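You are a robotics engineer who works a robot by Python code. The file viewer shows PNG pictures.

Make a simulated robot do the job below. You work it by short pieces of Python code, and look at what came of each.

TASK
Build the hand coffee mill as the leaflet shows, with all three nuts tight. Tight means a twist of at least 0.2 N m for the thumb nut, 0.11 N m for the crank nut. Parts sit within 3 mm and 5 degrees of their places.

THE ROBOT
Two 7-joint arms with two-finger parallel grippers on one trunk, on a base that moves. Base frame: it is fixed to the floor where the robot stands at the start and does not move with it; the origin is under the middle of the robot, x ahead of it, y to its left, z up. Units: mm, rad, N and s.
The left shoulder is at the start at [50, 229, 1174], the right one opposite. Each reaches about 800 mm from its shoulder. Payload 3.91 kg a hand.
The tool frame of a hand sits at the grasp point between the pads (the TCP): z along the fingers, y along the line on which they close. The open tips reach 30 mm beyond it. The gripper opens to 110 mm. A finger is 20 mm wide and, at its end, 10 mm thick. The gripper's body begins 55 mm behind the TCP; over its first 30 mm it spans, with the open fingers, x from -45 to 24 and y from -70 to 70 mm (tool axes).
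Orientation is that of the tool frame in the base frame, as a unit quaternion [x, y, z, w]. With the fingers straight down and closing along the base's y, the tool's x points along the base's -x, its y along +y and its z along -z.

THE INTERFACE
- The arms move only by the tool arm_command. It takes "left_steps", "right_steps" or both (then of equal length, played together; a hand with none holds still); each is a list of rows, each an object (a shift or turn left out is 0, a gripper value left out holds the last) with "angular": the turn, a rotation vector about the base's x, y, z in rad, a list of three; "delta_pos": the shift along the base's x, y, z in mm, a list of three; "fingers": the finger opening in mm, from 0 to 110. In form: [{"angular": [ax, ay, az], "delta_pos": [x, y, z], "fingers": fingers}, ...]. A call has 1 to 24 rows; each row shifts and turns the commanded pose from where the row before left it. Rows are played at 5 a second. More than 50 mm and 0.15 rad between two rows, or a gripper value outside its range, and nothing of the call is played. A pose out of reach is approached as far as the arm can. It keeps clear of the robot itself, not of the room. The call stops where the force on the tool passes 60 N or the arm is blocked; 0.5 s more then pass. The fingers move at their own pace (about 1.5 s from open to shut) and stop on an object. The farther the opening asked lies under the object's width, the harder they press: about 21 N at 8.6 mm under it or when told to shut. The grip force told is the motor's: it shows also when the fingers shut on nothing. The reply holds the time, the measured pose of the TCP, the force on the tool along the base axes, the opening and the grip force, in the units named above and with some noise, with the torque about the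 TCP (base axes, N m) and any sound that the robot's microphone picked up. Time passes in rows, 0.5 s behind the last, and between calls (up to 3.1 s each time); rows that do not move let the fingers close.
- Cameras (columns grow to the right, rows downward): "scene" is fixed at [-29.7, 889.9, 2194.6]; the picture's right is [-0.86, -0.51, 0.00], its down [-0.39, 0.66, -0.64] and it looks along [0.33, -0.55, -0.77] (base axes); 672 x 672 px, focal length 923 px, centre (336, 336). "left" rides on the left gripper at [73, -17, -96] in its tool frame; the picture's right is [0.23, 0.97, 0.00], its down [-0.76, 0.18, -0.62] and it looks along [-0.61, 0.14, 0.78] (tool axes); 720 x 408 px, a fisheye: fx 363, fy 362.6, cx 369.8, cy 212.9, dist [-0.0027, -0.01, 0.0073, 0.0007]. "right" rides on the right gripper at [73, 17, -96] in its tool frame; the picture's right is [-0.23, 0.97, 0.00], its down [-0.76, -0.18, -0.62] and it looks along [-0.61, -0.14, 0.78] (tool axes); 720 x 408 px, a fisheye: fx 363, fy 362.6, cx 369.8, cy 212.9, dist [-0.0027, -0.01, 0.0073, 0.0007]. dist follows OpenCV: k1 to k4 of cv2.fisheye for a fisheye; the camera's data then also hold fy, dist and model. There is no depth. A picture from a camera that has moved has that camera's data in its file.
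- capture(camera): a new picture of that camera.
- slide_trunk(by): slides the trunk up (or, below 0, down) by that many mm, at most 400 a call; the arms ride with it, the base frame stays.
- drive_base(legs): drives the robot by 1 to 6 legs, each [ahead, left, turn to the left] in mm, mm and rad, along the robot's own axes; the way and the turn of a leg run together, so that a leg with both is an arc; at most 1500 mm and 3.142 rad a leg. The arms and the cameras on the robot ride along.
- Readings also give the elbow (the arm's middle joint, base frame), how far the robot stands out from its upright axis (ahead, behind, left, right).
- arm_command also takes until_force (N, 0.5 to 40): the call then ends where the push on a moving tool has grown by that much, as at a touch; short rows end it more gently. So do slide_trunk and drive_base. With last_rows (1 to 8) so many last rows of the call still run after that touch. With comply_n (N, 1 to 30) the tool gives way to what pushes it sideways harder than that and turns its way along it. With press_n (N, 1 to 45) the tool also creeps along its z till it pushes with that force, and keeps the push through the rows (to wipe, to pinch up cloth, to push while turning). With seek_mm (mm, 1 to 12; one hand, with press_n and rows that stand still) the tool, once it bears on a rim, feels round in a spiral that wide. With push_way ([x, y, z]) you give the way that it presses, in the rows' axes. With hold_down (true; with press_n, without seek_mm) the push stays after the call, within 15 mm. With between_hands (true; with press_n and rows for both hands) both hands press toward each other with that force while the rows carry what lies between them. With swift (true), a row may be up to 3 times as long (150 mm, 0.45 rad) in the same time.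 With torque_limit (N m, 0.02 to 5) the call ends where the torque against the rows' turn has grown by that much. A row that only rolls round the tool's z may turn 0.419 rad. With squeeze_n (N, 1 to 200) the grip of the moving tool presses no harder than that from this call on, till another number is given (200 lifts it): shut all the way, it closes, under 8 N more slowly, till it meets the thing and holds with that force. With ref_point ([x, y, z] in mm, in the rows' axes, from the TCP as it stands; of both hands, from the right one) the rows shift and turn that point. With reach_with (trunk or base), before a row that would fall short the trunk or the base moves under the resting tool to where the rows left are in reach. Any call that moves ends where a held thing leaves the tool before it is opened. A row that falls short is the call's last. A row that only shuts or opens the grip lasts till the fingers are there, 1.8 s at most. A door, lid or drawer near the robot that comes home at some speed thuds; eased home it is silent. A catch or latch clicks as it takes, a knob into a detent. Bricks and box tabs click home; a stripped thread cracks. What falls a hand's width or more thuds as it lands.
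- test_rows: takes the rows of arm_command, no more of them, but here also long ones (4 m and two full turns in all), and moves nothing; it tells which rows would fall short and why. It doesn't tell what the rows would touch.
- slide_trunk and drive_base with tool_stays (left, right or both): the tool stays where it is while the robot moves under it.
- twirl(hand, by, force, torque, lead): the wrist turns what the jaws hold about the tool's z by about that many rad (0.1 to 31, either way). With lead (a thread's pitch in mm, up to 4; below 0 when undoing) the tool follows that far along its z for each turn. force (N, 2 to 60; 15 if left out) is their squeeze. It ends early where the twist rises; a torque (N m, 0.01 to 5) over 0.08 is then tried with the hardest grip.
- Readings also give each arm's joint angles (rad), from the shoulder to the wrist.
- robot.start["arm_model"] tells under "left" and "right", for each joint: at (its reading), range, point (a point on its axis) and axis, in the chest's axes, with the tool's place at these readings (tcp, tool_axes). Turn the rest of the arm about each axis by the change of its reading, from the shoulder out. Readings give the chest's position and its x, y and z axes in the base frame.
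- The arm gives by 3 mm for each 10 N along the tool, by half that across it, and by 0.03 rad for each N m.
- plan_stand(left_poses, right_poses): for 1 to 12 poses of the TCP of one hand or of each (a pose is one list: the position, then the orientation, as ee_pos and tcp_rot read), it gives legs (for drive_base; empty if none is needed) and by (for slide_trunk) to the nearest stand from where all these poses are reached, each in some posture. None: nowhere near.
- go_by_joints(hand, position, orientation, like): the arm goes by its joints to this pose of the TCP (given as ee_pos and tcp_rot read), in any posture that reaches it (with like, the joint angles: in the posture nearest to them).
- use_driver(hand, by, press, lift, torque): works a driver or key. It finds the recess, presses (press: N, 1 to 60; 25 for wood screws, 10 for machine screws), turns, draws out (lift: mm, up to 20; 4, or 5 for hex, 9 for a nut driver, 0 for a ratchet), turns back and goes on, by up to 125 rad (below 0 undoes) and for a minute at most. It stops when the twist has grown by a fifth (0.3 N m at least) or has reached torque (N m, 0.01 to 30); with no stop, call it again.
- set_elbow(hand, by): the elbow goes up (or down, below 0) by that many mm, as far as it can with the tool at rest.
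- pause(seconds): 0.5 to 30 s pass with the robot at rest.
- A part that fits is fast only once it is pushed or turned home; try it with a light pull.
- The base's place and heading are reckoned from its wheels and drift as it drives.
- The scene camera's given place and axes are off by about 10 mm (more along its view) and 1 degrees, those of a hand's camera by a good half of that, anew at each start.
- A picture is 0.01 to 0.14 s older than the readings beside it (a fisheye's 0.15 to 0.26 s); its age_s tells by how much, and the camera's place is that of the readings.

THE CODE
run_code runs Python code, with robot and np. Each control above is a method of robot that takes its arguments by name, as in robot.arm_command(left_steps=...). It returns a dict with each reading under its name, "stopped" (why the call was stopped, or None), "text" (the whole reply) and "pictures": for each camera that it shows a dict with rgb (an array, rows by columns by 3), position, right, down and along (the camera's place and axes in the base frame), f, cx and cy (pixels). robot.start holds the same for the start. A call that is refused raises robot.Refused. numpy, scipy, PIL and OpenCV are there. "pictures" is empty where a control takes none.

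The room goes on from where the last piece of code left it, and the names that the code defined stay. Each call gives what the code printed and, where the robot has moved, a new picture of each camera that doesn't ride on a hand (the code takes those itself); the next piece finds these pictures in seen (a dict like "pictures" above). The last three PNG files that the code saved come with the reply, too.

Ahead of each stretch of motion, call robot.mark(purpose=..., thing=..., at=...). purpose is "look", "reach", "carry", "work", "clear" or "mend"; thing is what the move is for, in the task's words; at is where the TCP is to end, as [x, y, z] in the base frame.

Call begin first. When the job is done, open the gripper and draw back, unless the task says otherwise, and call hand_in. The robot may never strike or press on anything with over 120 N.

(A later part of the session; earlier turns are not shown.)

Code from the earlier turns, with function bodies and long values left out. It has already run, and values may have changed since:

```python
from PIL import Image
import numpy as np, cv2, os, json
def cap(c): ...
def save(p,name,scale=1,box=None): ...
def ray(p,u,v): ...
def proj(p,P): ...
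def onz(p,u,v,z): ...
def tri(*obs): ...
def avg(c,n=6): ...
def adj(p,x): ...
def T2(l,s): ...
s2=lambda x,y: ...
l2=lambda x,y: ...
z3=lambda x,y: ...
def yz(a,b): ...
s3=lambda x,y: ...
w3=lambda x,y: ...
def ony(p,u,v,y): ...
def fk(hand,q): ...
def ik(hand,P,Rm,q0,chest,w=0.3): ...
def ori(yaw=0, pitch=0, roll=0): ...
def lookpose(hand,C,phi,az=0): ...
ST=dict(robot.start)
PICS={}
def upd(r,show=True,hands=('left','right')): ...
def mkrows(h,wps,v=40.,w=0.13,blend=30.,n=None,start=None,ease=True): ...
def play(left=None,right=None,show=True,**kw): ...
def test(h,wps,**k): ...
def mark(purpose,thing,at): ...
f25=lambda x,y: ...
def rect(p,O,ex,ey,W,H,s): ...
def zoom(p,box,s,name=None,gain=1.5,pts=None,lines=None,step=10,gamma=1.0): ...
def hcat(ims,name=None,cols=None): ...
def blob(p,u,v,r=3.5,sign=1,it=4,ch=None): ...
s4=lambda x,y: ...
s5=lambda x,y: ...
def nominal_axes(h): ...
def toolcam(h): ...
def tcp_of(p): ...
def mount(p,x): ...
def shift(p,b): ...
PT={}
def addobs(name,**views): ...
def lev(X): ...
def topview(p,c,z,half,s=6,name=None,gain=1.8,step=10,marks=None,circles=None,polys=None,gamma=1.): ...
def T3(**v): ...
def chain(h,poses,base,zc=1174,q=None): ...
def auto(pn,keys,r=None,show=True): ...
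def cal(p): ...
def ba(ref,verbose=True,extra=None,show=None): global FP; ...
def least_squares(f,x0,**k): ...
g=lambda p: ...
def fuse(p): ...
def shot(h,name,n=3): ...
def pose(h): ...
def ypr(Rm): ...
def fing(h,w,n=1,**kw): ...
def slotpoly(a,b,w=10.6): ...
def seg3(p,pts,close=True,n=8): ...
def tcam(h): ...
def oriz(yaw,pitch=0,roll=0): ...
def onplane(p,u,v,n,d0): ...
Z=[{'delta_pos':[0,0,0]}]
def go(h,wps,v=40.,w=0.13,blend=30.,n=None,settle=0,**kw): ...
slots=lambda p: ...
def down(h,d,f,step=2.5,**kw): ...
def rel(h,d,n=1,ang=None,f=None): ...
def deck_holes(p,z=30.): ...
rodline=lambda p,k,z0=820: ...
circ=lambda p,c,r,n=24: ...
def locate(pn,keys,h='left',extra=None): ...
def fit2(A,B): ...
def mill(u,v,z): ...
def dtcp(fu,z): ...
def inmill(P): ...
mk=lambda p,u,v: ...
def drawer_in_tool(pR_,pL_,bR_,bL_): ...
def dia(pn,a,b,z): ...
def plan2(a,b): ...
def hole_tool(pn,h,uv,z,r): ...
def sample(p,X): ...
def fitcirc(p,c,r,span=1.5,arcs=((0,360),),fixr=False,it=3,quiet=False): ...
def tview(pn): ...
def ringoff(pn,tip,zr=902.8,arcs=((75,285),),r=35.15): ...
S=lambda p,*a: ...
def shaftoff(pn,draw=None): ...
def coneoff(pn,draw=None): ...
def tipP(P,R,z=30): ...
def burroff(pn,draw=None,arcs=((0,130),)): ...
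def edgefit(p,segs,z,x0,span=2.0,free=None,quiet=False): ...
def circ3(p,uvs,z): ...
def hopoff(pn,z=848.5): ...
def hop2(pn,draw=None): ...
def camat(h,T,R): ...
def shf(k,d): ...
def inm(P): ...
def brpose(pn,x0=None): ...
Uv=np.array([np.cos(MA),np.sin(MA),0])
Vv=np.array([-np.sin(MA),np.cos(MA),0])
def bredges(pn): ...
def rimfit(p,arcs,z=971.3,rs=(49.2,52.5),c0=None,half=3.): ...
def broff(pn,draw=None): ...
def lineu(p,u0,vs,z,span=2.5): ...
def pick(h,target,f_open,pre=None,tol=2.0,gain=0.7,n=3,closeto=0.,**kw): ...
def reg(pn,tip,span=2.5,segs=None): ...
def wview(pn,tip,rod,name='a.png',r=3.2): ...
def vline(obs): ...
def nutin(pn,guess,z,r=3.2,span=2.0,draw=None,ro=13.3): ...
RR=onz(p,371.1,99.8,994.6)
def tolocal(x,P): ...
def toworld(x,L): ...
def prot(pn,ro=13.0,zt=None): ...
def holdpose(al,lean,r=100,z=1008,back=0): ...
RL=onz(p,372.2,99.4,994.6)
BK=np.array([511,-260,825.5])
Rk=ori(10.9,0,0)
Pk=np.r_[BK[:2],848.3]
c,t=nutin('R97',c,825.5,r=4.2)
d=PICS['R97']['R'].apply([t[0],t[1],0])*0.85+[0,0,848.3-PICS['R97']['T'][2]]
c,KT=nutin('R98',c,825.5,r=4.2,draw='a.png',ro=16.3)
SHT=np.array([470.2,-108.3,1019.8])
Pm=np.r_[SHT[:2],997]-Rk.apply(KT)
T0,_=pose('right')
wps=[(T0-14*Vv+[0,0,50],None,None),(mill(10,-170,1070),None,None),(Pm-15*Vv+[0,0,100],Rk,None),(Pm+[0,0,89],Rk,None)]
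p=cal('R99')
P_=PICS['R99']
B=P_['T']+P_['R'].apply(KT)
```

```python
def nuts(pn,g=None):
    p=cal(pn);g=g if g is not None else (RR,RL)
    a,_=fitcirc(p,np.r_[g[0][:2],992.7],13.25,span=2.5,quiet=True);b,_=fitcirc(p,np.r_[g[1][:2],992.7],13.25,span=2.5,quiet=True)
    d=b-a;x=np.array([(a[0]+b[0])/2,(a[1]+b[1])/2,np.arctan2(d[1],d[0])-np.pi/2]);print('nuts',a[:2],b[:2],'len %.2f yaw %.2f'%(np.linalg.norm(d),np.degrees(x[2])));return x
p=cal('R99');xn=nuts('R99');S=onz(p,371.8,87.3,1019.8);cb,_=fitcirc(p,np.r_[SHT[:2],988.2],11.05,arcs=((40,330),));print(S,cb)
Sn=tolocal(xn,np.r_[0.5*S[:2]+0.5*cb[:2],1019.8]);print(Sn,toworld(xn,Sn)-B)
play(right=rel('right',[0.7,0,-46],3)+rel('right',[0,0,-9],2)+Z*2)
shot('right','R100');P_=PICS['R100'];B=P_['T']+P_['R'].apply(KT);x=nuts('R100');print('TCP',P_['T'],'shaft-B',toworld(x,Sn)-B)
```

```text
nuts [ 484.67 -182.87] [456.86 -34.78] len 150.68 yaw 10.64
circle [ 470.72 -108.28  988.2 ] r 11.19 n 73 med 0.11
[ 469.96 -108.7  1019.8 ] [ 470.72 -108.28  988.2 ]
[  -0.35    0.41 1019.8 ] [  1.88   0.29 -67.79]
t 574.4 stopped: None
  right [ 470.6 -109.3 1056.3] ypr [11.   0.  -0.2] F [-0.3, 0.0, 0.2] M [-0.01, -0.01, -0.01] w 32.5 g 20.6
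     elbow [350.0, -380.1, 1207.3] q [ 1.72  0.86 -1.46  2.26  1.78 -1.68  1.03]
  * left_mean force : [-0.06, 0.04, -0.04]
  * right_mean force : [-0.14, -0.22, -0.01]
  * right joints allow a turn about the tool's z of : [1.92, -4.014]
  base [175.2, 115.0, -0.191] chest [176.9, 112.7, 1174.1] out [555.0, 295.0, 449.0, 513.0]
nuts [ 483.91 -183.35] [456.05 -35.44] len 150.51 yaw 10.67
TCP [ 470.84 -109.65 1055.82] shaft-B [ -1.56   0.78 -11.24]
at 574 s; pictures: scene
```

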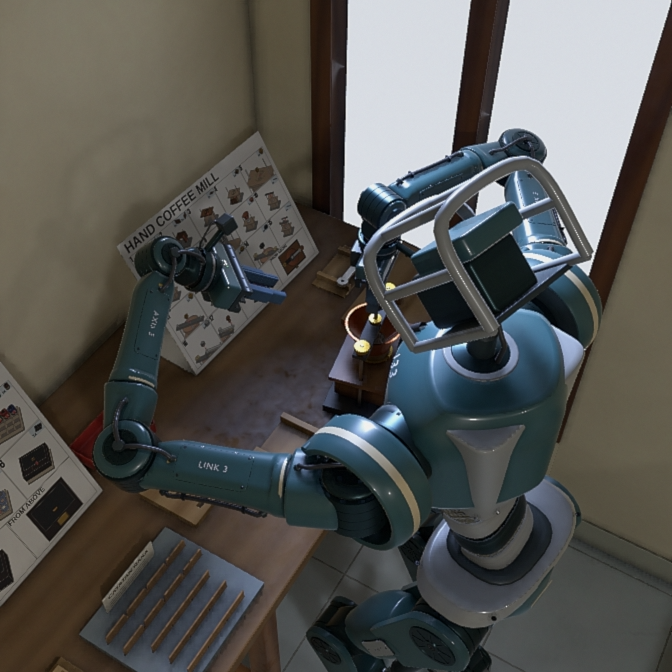

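```python
r=play(right=rel('right',[-1.4,0.7,-1],2)+rel('right',[0,0,-11],5)+Z,until_force=3)
shot('right','R101');P_=PICS['R101'];B=P_['T']+P_['R'].apply(KT);x=nuts('R101');print('TCP',P_['T'],'shaft-B',toworld(x,Sn)-B)
p=cal('R101');zoom(p,(350,125,395,170),16,name='a.png',gain=2.5,step=5,lines=[circ(p,B,4.15),circ(p,[B[0],B[1],1019.8],2)])
```

```text
t 576.2 stopped: None
  right [ 467.3 -108.1 1042.6] ypr [11.   0.  -0.2] F [-0.7, -0.3, -0.9] M [-0.01, 0.0, -0.01] w 32.5 g 21.4
     elbow [349.4, -383.7, 1201.6] q [ 1.69  0.87 -1.48  2.28  1.75 -1.67  1.04]
  * right joints allow a turn about the tool's z of : [1.92, -4.014]
  base [175.2, 115.0, -0.191] chest [177.0, 112.7, 1174.1] out [555.0, 295.0, 449.0, 514.0]
nuts [ 483.86 -182.43] [456.1  -35.48] len 149.55 yaw 10.70
TCP [ 467.74 -108.11 1043.04] shaft-B [ 1.55 -0.3   1.55]
at 576 s; pictures: scene, a.png
```

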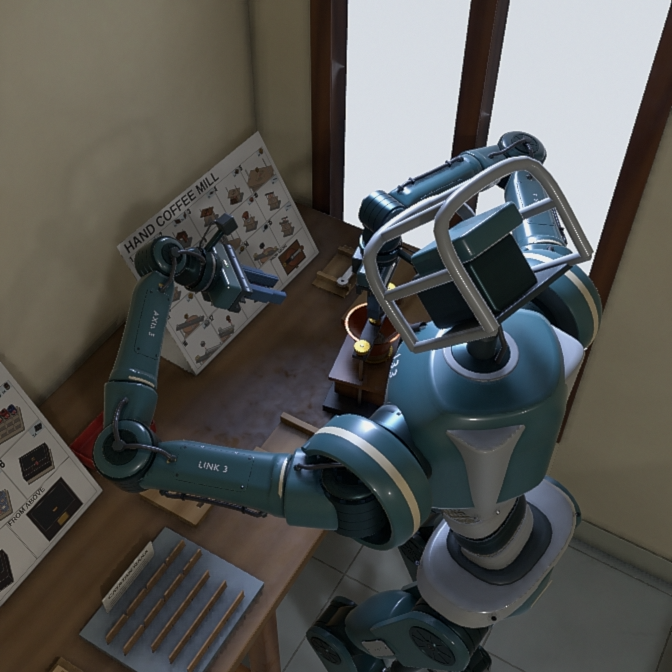

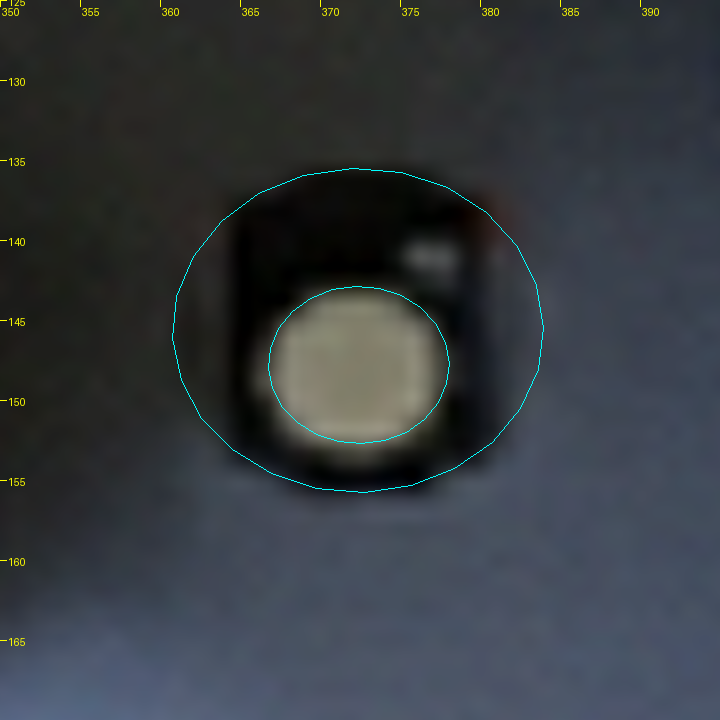

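```python
r=play(right=rel('right',[0.8,-0.1,0],1)+Z+rel('right',[0,0,-6],4)+rel('right',[0,0,-17],8),until_force=3)
upd(robot.pause(seconds=0.5),False);print(ST['right_mean force'])
shot('right','R102');P_=PICS['R102'];B=P_['T']+P_['R'].apply(KT);x=nuts('R102');print('TCP',P_['T'],'shaft-B',toworld(x,Sn)-B,'ring bottom',B[2]-8.7)
p=cal('R102');zoom(p,(345,120,400,190),12,name='a.png',gain=2.5,step=5,lines=[circ(p,B,4.15),circ(p,[B[0],B[1],1019.8],2)])
```

```text
t 577.8 stopped: stopped in row 5 (right hand): the force on the tool changed by as much as was asked; the commanded pose now lies on the row's line, as far along as the tool got
  right [ 467.6 -108.3 1041.9] ypr [11.   0.  -0.2] F [0.5, 0.2, -0.5] M [-0.01, 0.0, 0.04] w 32.5 g 21.2
     elbow [344.5, -380.7, 1201.5] q [ 1.69  0.87 -1.48  2.28  1.75 -1.66  1.04]
  * right joints allow a turn about the tool's z of : [1.92, -4.014]
  * stopped in row 5 (right hand) : the force on the tool changed by as much as was asked; the commanded pose now lies on the row's line, as far along as the tool got
  base [175.2, 115.0, -0.191] chest [176.9, 112.7, 1174.1] out [555.0, 295.0, 449.0, 514.0]
[-0.47, -0.09, 0.86]
nuts [ 483.97 -182.47] [456.05 -34.14] len 150.94 yaw 10.66
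TCP [ 467.82 -108.23 1042.02] shaft-B [1.51 0.45 2.57] ring bottom 1008.5337320836259
at 578 s; pictures: scene, a.png
```

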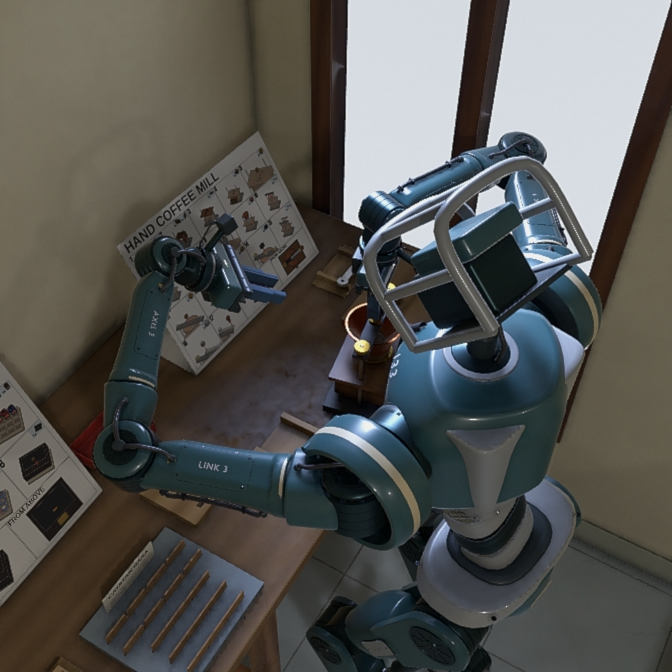

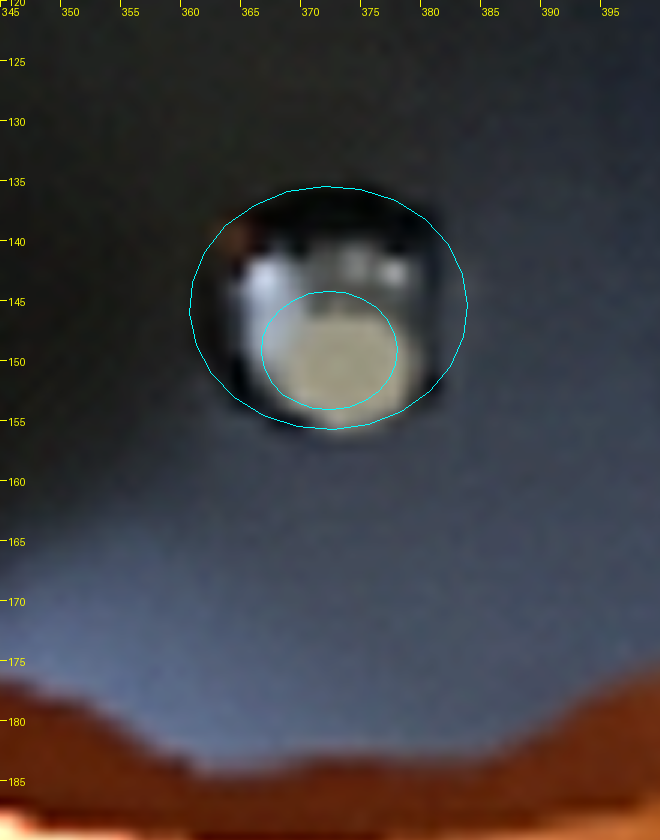

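```python
r=play(right=rel('right',[1.3,0.5,0],3)+Z*3,press_n=2)
shot('right','R103');P_=PICS['R103'];B=P_['T']+P_['R'].apply(KT);x=nuts('R103');print('TCP',P_['T'],'shaft-B',toworld(x,Sn)-B,'ring bottom',B[2]-8.7)
p=cal('R103');zoom(p,(345,120,400,190),12,name='a.png',gain=2.5,step=5,lines=[circ(p,B,4.15),circ(p,[B[0],B[1],1019.8],2)])
```

```text
t 579.6 stopped: None
  right [ 469.5 -107.1 1042.4] ypr [11.   0.  -0.2] F [0.1, 0.0, 0.6] M [0.0, -0.03, 0.01] w 32.5 g 20.8
     elbow [349.3, -383.1, 1202.5] q [ 1.69  0.87 -1.48  2.27  1.75 -1.66  1.04]
  * left_mean force : [-0.07, -0.09, -0.19]
  * right_mean force : [0.08, -0.09, 2.4]
  * right joints allow a turn about the tool's z of : [1.92, -4.014]
  base [175.2, 115.0, -0.191] chest [176.9, 112.7, 1174.1] out [555.0, 295.0, 449.0, 513.0]
nuts [ 484.48 -182.62] [456.55 -34.17] len 151.05 yaw 10.65
TCP [ 469.25 -107.45 1042.  ] shaft-B [ 0.57 -0.39  2.58] ring bottom 1008.5152568748741
at 580 s; pictures: scene, a.png
```

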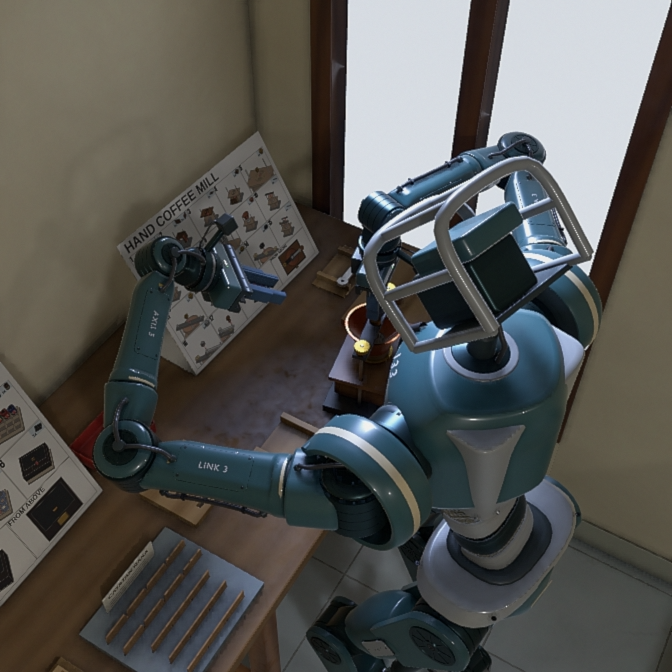

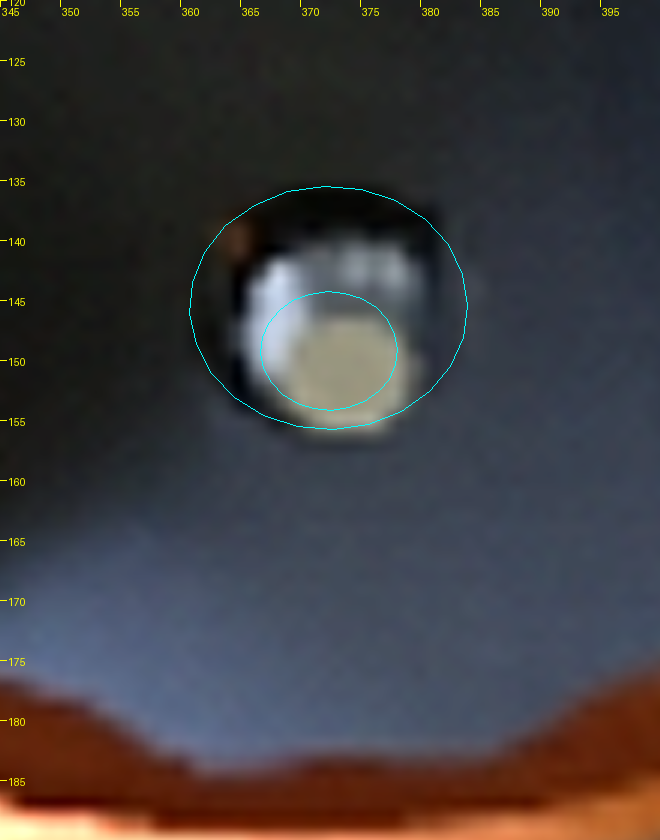

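```python
r=play(right=rel('right',1.5*Uv+0.8*Vv,5)+Z*2,press_n=2)
print(ST['right_mean force'])
shot('right','R104');P_=PICS['R104'];B=P_['T']+P_['R'].apply(KT);x=nuts('R104');print('TCP',P_['T'],'shaft-B',toworld(x,Sn)-B,'ring bottom',B[2]-8.7)
p=cal('R104');zoom(p,(345,120,400,190),12,name='a.png',gain=2.5,step=5,lines=[circ(p,B,4.15),circ(p,[B[0],B[1],1019.8],2)])
```

```text
t 581.3 stopped: None
  right [ 468.8 -107.6 1039.6] ypr [11.   0.1 -0.2] F [0.1, -0.5, 1.0] M [0.01, 0.03, -0.01] w 32.5 g 21.1
     elbow [351.2, -382.5, 1199.5] q [ 1.69  0.86 -1.48  2.27  1.74 -1.66  1.04]
  * left_mean force : [-0.09, -0.02, 0.11]
  * right_mean force : [-0.27, -0.32, 0.81]
  * right joints allow a turn about the tool's z of : [1.92, -4.014]
  base [175.2, 115.0, -0.191] chest [177.0, 112.7, 1174.0] out [555.0, 295.0, 449.0, 512.0]
[-0.27, -0.32, 0.81]
nuts [ 482.86 -182.97] [455.12 -36.06] len 149.50 yaw 10.69
TCP [ 469.58 -107.67 1040.44] shaft-B [-1.24 -1.28  4.14] ring bottom 1006.960006515636
at 581 s; pictures: scene, a.png
```

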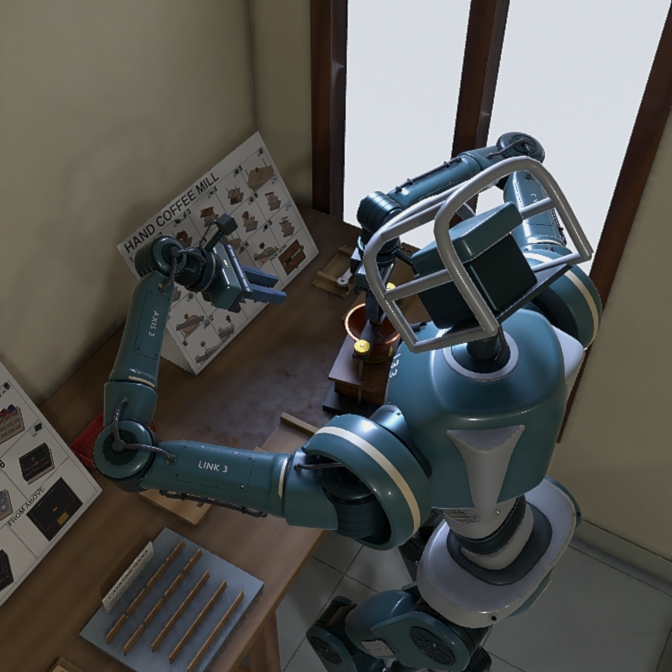

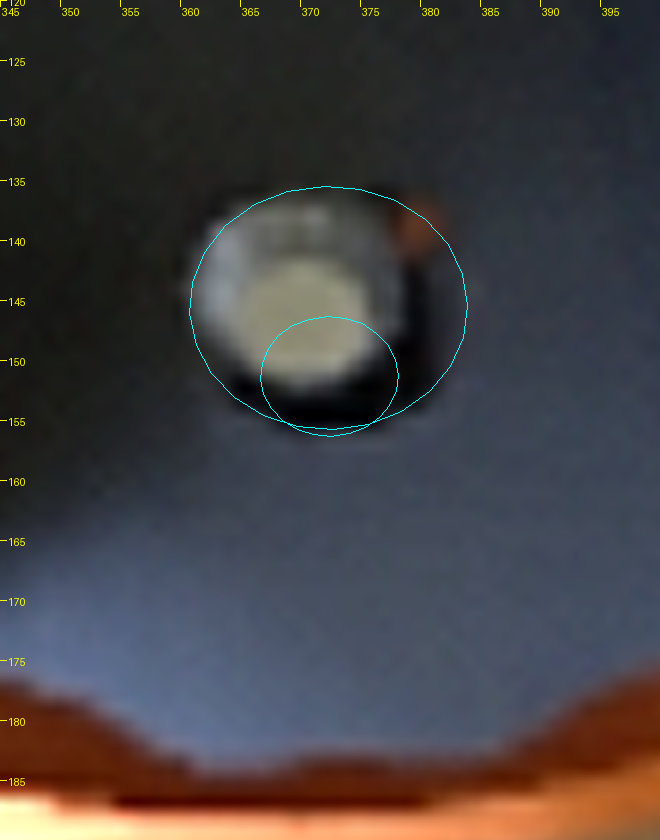

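```python
play(right=rel('right',-1.3*Uv-1.0*Vv+[0,0,1.0],2)+Z*2,show=False)
shot('right','R105');P_=PICS['R105'];B=P_['T']+P_['R'].apply(KT);x=nuts('R105');print('TCP',P_['T'],'shaft-B',toworld(x,Sn)-B,'ring bottom',B[2]-8.7)
p=cal('R105');a=zoom(p,(345,120,400,190),9,gain=2.5,step=5,lines=[circ(p,B,4.15),circ(p,[B[0],B[1],1019.8],2)])
r=play(right=Z*4,press_n=4,seek_mm=3);print(r['text'].split('chest axes')[1])
shot('right','R106');P_=PICS['R106'];B=P_['T']+P_['R'].apply(KT);x=nuts('R106');print('TCP',P_['T'],'shaft-B',toworld(x,Sn)-B,'ring bottom',B[2]-8.7)
p=cal('R106');b=zoom(p,(345,120,400,190),9,gain=2.5,step=5,lines=[circ(p,B,4.15),circ(p,[B[0],B[1],1019.8],2)]);hcat([a,b],'a.png')
```

```text
nuts [ 485.16 -184.58] [457.13 -35.82] len 151.37 yaw 10.67
TCP [ 470.42 -109.76 1043.4 ] shaft-B [0.02 0.1  1.19] ring bottom 1009.9138356047753
t 586.2 stopped: stopped in row 4 (right hand): it sank and bears again, or is held from two sides; the commanded pose is now the measured one
  right [ 469.8 -108.5 1024.8] ypr [11.   0.  -0.2] F [0.2, -0.1, 0.4] M [0.01, 0.0, 0.04] w 32.5 g 20.7
     elbow [349.4, -382.2, 1193.1] q [ 1.65  0.87 -1.5   2.28  1.69 -1.64  1.04]
  * left_mean force : [-0.08, -0.13, -0.08]
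  * right_mean force : [-0.16, -0.02, 0.69]
  * right joints allow a turn about the tool's z of : [1.92, -4.014]
  * the right tool went since the first touch : [-0.4, 0.2, -0.8]
  * heard : snap
  * stopped in row 4 (right hand) : it sank and bears again, or is held from two sides; the commanded pose is now the measured one
  base [175.2, 115.0, -0.191] chest [176.9, 112.7, 1174.0] out [555.0, 295.0, 449.0, 514.0]
: [[0.9816, -0.1908, 0.0001], [0.1908, 0.9816, 0.0], [-0.0001, 0.0, 1.0]]
heard: snap
stopped in row 4 (right hand): it sank and bears again, or is held from two sides; the commanded pose is now the measured one
nuts [ 485.04 -182.99] [457.03 -34.41] len 151.20 yaw 10.68
TCP [ 470.34 -108.16 1024.19] shaft-B [ 0.   -0.   20.39] ring bottom 990.7072276376164
at 586 s; pictures: scene, a.png
```

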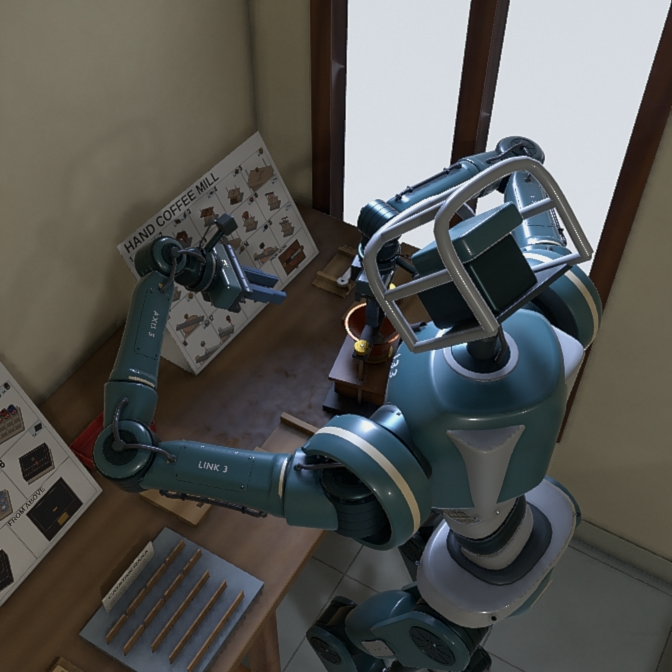

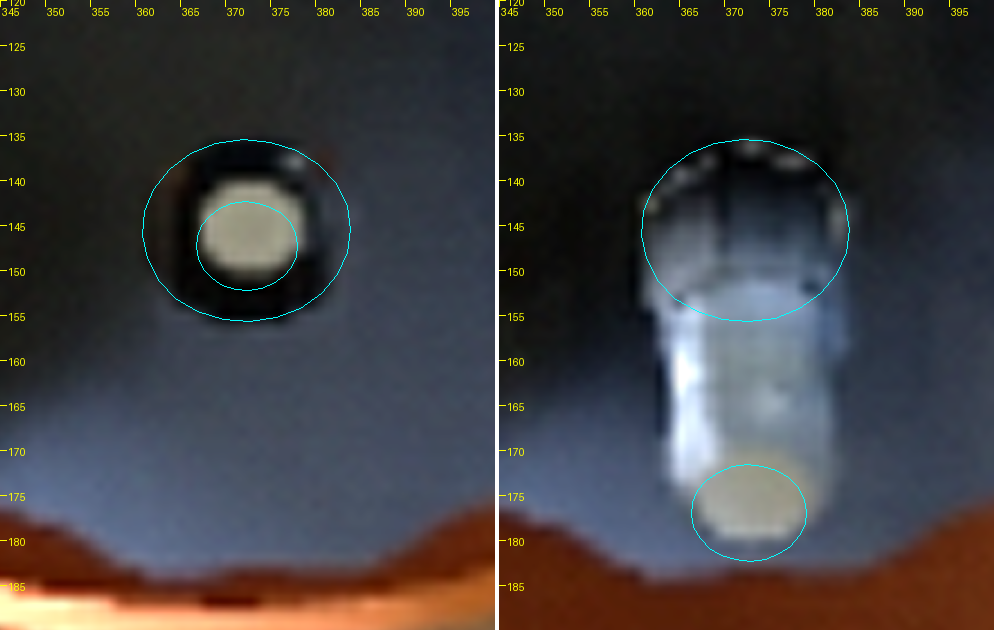

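```python
BLc,BRc=np.array(PT['leafBL']),np.array(PT['leafBR'])
ex=(BRc-BLc);Wd=np.linalg.norm(ex);ex/=Wd;print(Wd)
sc=PICS['S12']
for nm in dir():
    if 'leaf' in nm.lower(): print(nm,type(eval(nm)))
import os;print([f for f in os.listdir('.') if f.endswith('.png')][:80])
# lean of the leaflet from its side edge in two pictures
o1,d1=ray(cal('R40'),168,187);o2,d2=ray(cal('R40'),0,320)
n=np.cross(d1,d2);up=np.cross(n,ex);up/=np.linalg.norm(up);up*=np.sign(up[2]);print(up)
for k in PICS:
    if k[0] in 'LRb':
        p=cal(k);out=[]
        for (a,b) in ((0.9,250),(0.3,180),(0.1,110),(0.7,110),(0.3,40)):
            X=BLc+ex*a*Wd+up*b;uv=proj(p,np.array([X,X+ex,X+up]));u,v=uv[0]
            ok=5<u<715 and 5<v<300;out.append(round(float(np.sqrt(abs(np.cross(uv[1]-uv[0],uv[2]-uv[0])))),2) if ok else 0)
        if max(out)>0.75: print(k,out)
```

```text
420.03219703772663
['r.png', 'q1.png', 'q0.png', 'a.png', 'c.png', 's.png', 's2.png', 'l.png', 'R12.png', 'r2.png', 'R13.png', 'q2.png', 'b.png']
[ 0.5  -0.03  0.86]
L1 [0, 0.72, 0.78, 0.55, 0.67]
R2 [1.21, 1.59, 1.21, 0, 0]
R3 [0, 0, 1.23, 1.79, 1.5]
L39 [0, 0, 0, 0.68, 0.84]
R12 [0, 0, 0.57, 0.81, 0.65]
R25 [0, 0.84, 0.86, 0.74, 0.83]
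R26 [0, 0.84, 0.87, 0.75, 0.86]
R27 [0, 0.84, 0.87, 0.75, 0.86]
R28 [0, 0.85, 0, 0.76, 0.87]
R29 [0, 0.85, 0, 0.75, 0.87]
R32 [0, 0.8, 0.8, 0.7, 0.77]
R33 [0, 0.82, 0.84, 0.72, 0.82]
R34 [0, 0.85, 0, 0, 0.91]
L40 [0, 0, 0, 0.68, 0.84]
R35 [0, 0.85, 0, 0, 0.91]
L41 [0, 0, 0, 0, 1.29]
L50 [0, 0, 0.8, 0, 0]
L51 [0, 0, 0, 0, 0.99]
L52 [0, 0, 0, 0, 1.03]
L53 [0, 0, 0, 0, 1.04]
R40 [0, 0, 0.8, 0, 0.83]
R41 [0, 0, 0.77, 0, 0.83]
R42 [0, 0, 0.79, 0, 0.86]
R43 [0, 0, 0.8, 0, 0.86]
R44 [0, 0, 0.8, 0, 0.86]
R45 [0, 0, 0.8, 0, 0.87]
R46 [0, 0, 0.82, 0, 0.9]
R47 [0, 0, 0.82, 0, 0.9]
R48 [0, 0, 0.82, 0, 0.9]
R55 [0, 0, 0, 0, 0.76]
R71 [0, 0, 0, 0, 0.76]
R72 [0, 0, 0, 0, 0.77]
R73 [0, 0, 0, 0, 0.77]
R79 [0, 0.82, 0.69, 0.95, 0.74]
R80 [0, 0.85, 0.72, 0, 0.79]
R81 [0, 0.86, 0.73, 0, 0.81]
R82 [0, 0.86, 0.73, 0, 0.81]
R83 [0, 0.87, 0.73, 0, 0.81]
R85 [0, 0, 0, 0.9, 0.77]
R89 [0, 0, 0.82, 0, 0.83]
L56 [0, 0.93, 0, 0.64, 0.71]
R90 [0, 0, 0.87, 0, 0.89]
R91 [0, 0, 0.89, 0, 0.92]
R92 [0, 0, 0, 0, 0.86]
R93 [0, 0, 0.83, 0, 0.8]
L57 [0, 0.93, 0, 0.64, 0.71]
R94 [0, 0, 0.83, 0, 0.8]
R95 [0, 0, 0.83, 0, 0.8]
R102 [0, 0, 0, 0, 0.76]
R103 [0, 0, 0, 0, 0.76]
R104 [0, 0, 0, 0, 0.76]
R105 [0, 0, 0, 0, 0.76]
at 586 s; pictures: none, as the robot has not moved
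```

```python
def leafview(k,a0,a1,b0,b1,s,name=None,gain=1.3):
    p=cal(k);u,v=np.meshgrid(np.arange(int((a1-a0)*s)),np.arange(int((b1-b0)*s)))
    X=BLc+ex*(a0+u/s)[...,None]+up*(b1-v/s)[...,None];uv=proj(p,X).astype(np.float32)
    im=Image.fromarray(np.clip(cv2.remap(p['rgb'],uv[...,0],uv[...,1],cv2.INTER_LANCZOS4)*gain,0,255).astype(np.uint8))
    if name: im.save(name)
    return im
leafview('R2',0,420,140,310,4.2,'a.png');leafview('R3',0,420,0,165,4.2,'b.png')
```

```text
at 586 s; pictures: a.png, b.png
```

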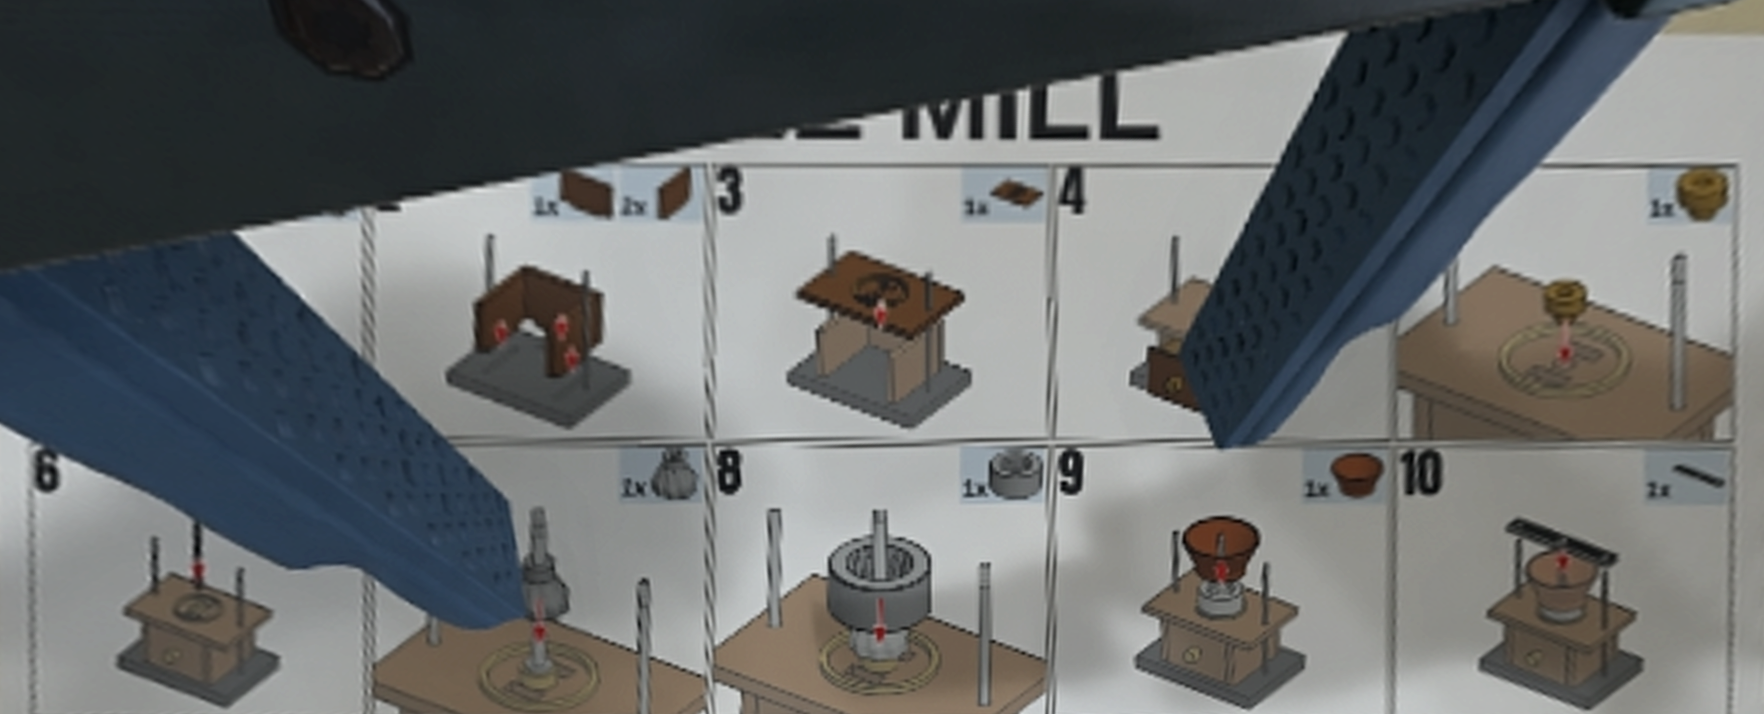

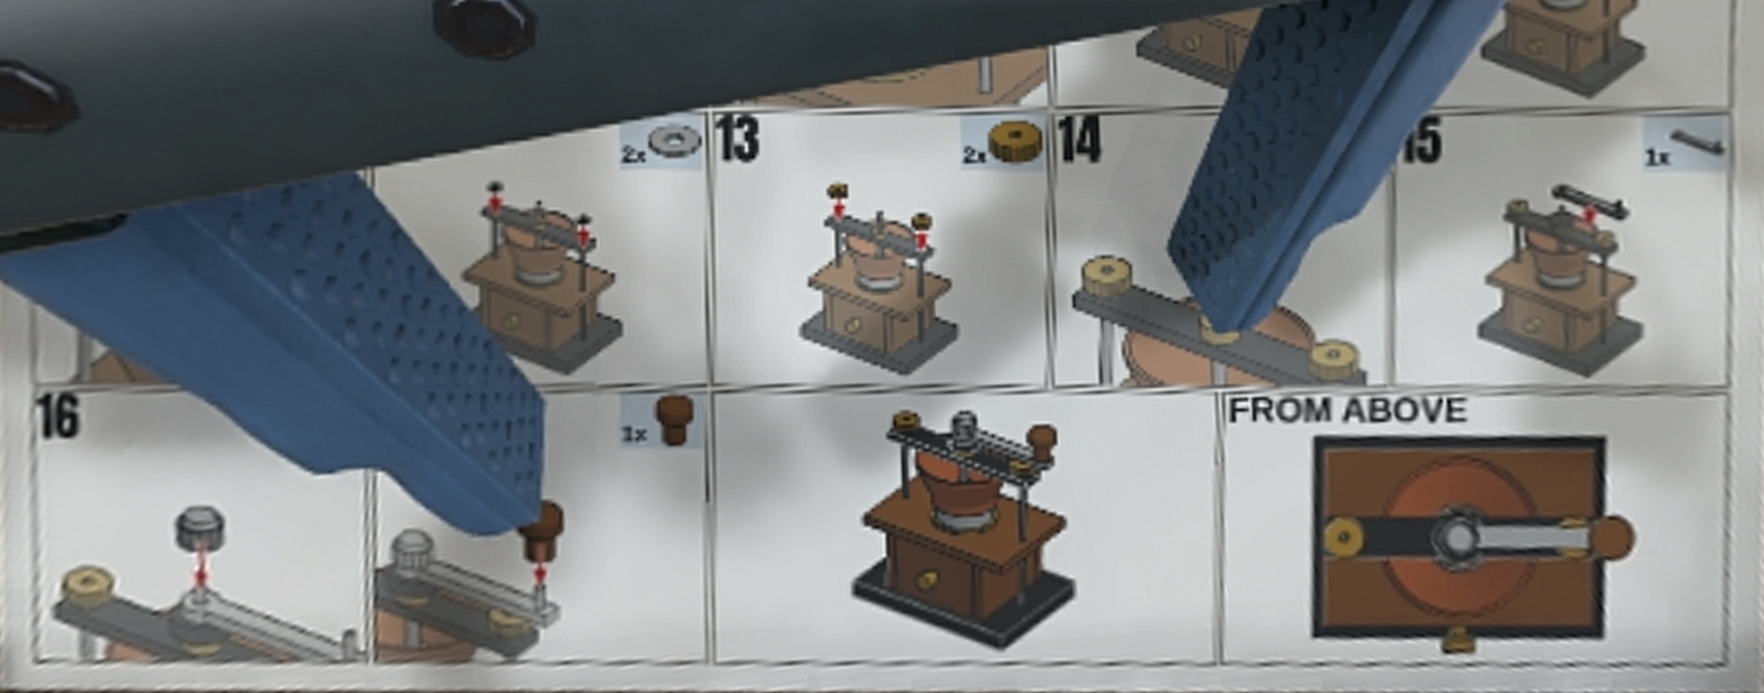

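```python
shot('right','R107',4);shot('left','L58',4);shot('scene','S14',3)
a=Image.fromarray(PICS['R107']['rgb']);b=Image.fromarray(PICS['L58']['rgb'])
hcat([a,b],'a.png')
p=cal('L58');uv=proj(p,np.array([470.2,-108.3,1000.]));print(uv)
zoom(p,(uv[0]-60,uv[1]-50,uv[0]+60,uv[1]+50),8,name='b.png',gain=1.6)
Image.fromarray(PICS['S14']['rgb']).resize((1344,1344),Image.LANCZOS).save('c.png')
```

```text
[364.22  39.22]
at 586 s; pictures: a.png, b.png, c.png
```

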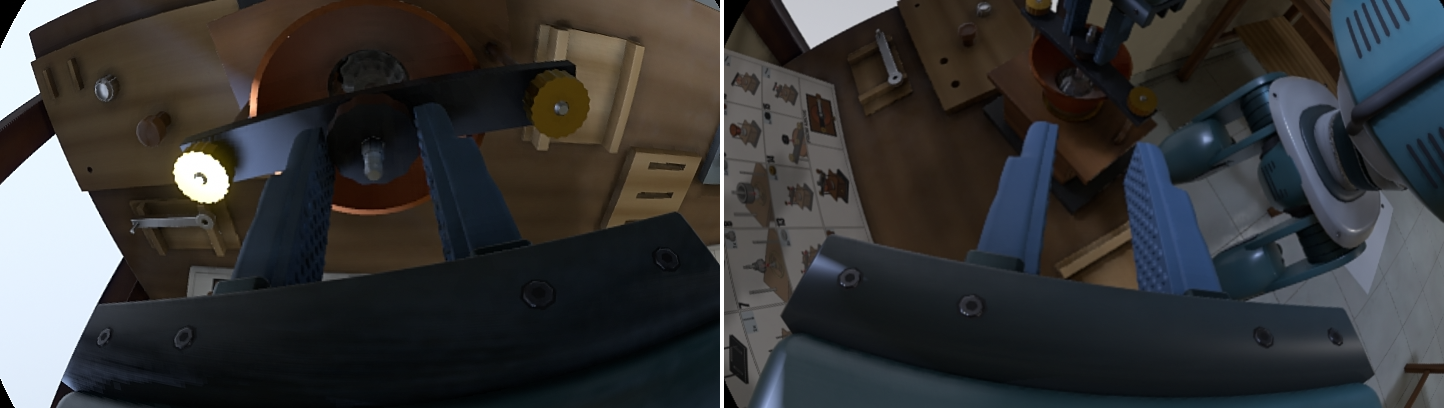

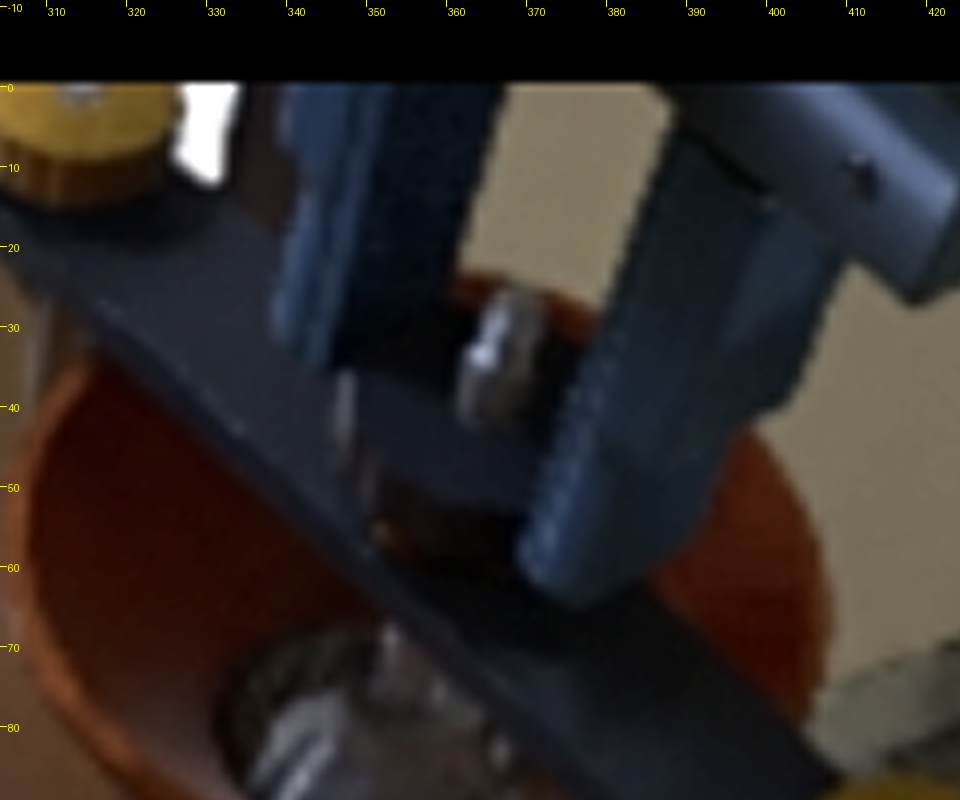

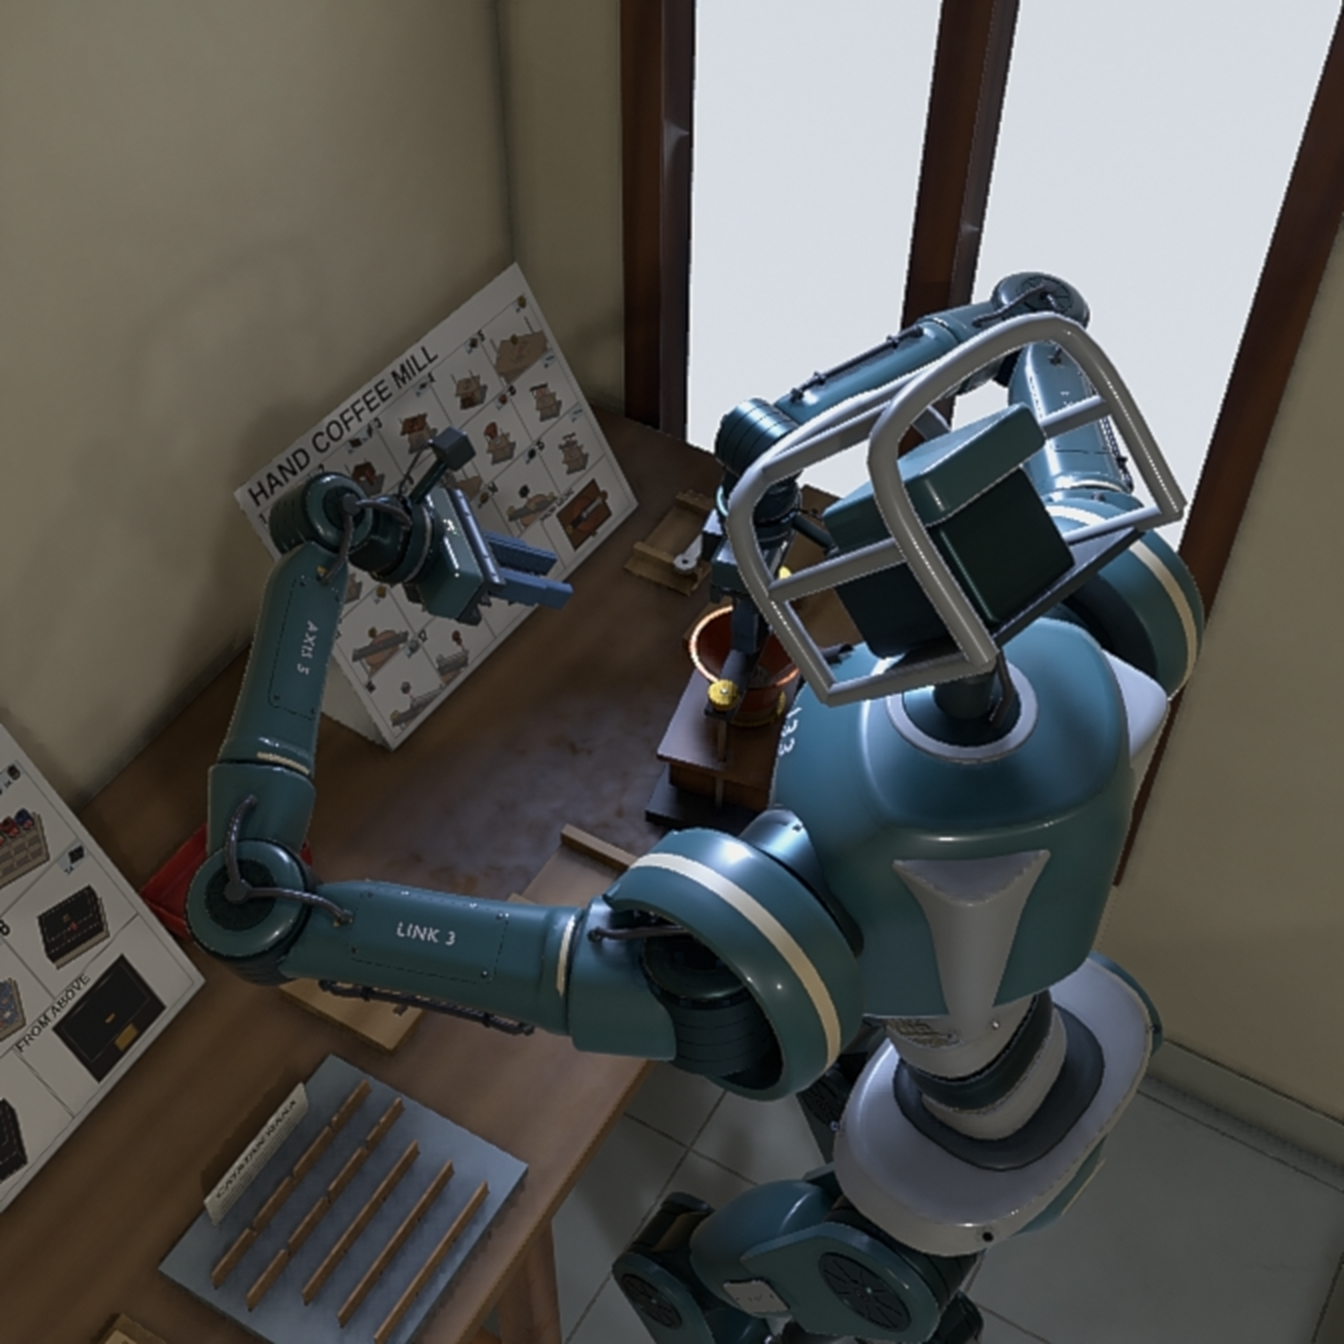

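```python
shot('right','R108',10)
p=cal('R108')
print(proj(p,np.array([470.2,-108.3,1000.])),proj(p,np.array([470.2,-108.3,1008.])),proj(p,np.array([470.2,-108.3,1019.])))
a=zoom(p,(350,125,396,190),14,gain=2.5,gamma=0.8)
uv=proj(p,np.array([647.4,-302.3,825.7]));print(uv)
b=zoom(p,(uv[0]-85,uv[1]-30,uv[0]+20,uv[1]+35),9,gain=1.5)
a.save('a.png');b.save('b.png')
print(p['T'],ypr(p['R']),p['position'])
```

```text
[372.52 145.57] [372.67 156.83] [372.9  174.55]
[203.99 220.81]
[ 470.34 -108.16 1024.19] [10.94 -0.   -0.2 ] [ 408.33 -107.01 1114.08]
at 586 s; pictures: a.png, b.png
```

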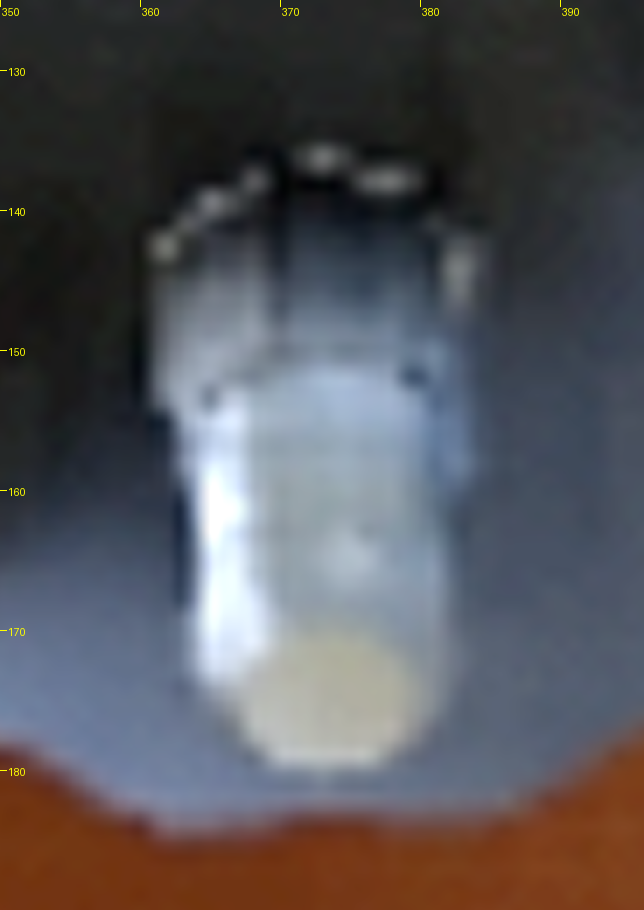

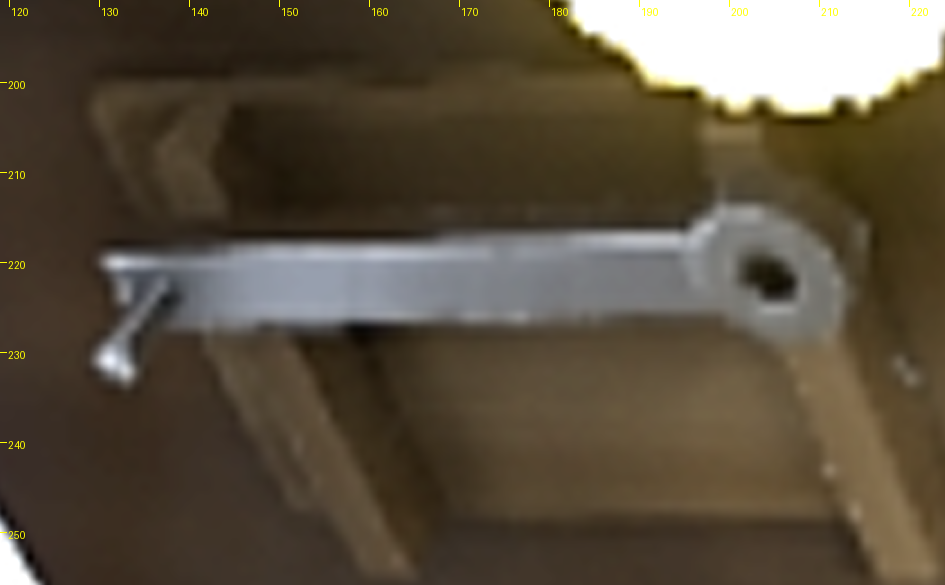

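```python
mark('work','black ring',[470.3,-108.2,1024.2])
r=play(right=Z*4,press_n=10.)
shot('right','R109',3);print(PICS['R109']['T'])
r=play(right=rel('right',[0,0,3.0],2)+Z*3)
shot('right','R110',3);print(PICS['R110']['T'])
```

```text
t 587.1 stopped: None
  right [ 470.  -108.  1024.6] ypr [11.  -0.1 -0.4] F [-0.7, -0.5, 10.0] M [-0.06, 0.0, 0.01] w 32.5 g 21.1
     elbow [348.2, -380.8, 1195.6] q [ 1.64  0.87 -1.5   2.28  1.68 -1.64  1.04]
  * left_mean force : [0.01, 0.1, 0.24]
  * right_mean force : [-0.45, -0.4, 9.04]
  * right joints allow a turn about the tool's z of : [1.92, -4.014]
  base [175.2, 115.0, -0.191] chest [176.5, 112.9, 1174.1] out [555.0, 295.0, 449.0, 513.0]
[ 470.39 -108.   1024.8 ]
t 588.2 stopped: None
  right [ 470.3 -108.5 1024.7] ypr [11.   0.  -0.2] F [0.3, 0.8, 3.5] M [0.05, -0.01, 0.02] w 32.4 g 21.0
     elbow [348.2, -380.8, 1195.6] q [ 1.64  0.87 -1.5   2.28  1.69 -1.64  1.03]
  * left_mean force : [0.05, 0.08, 0.04]
  * right_mean force : [-0.28, 0.12, 2.67]
  * right joints allow a turn about the tool's z of : [1.92, -4.014]
  base [175.2, 115.0, -0.191] chest [176.8, 112.8, 1174.1] out [555.0, 295.0, 449.0, 513.0]
[ 470.4  -108.67 1024.2 ]
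at 588 s; pictures: scene
```

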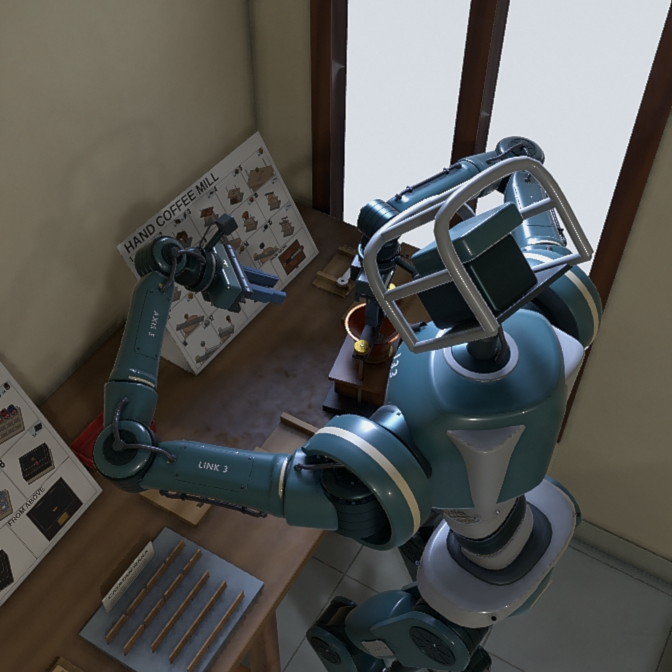

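```python
r=play(right=rel('right',[0,0,4.5],5)+Z*2,until_force=6.)
shot('right','R111',6);print(PICS['R111']['T'])
a=zoom(cal('R108'),(320,40,430,200),5,gain=2.5,gamma=0.8);b=zoom(cal('R111'),(320,40,430,200),5,gain=2.5,gamma=0.8);hcat([a,b],'a.png')
```

```text
t 589.8 stopped: None
  right [ 468.5 -108.3 1027. ] ypr [11.   0.  -0.2] F [0.3, 0.5, -1.9] M [0.05, 0.03, -0.04] w 32.4 g 20.8
     elbow [351.2, -383.9, 1192.6] q [ 1.65  0.87 -1.49  2.28  1.7  -1.65  1.03]
  * left_mean force : [-0.07, -0.31, 0.07]
  * right_mean force : [0.33, -0.06, -2.0]
  * right joints allow a turn about the tool's z of : [1.92, -4.014]
  base [175.2, 115.0, -0.191] chest [177.0, 112.7, 1174.1] out [555.0, 295.0, 449.0, 514.0]
[ 469.24 -108.47 1027.49]
at 590 s; pictures: scene, a.png
```

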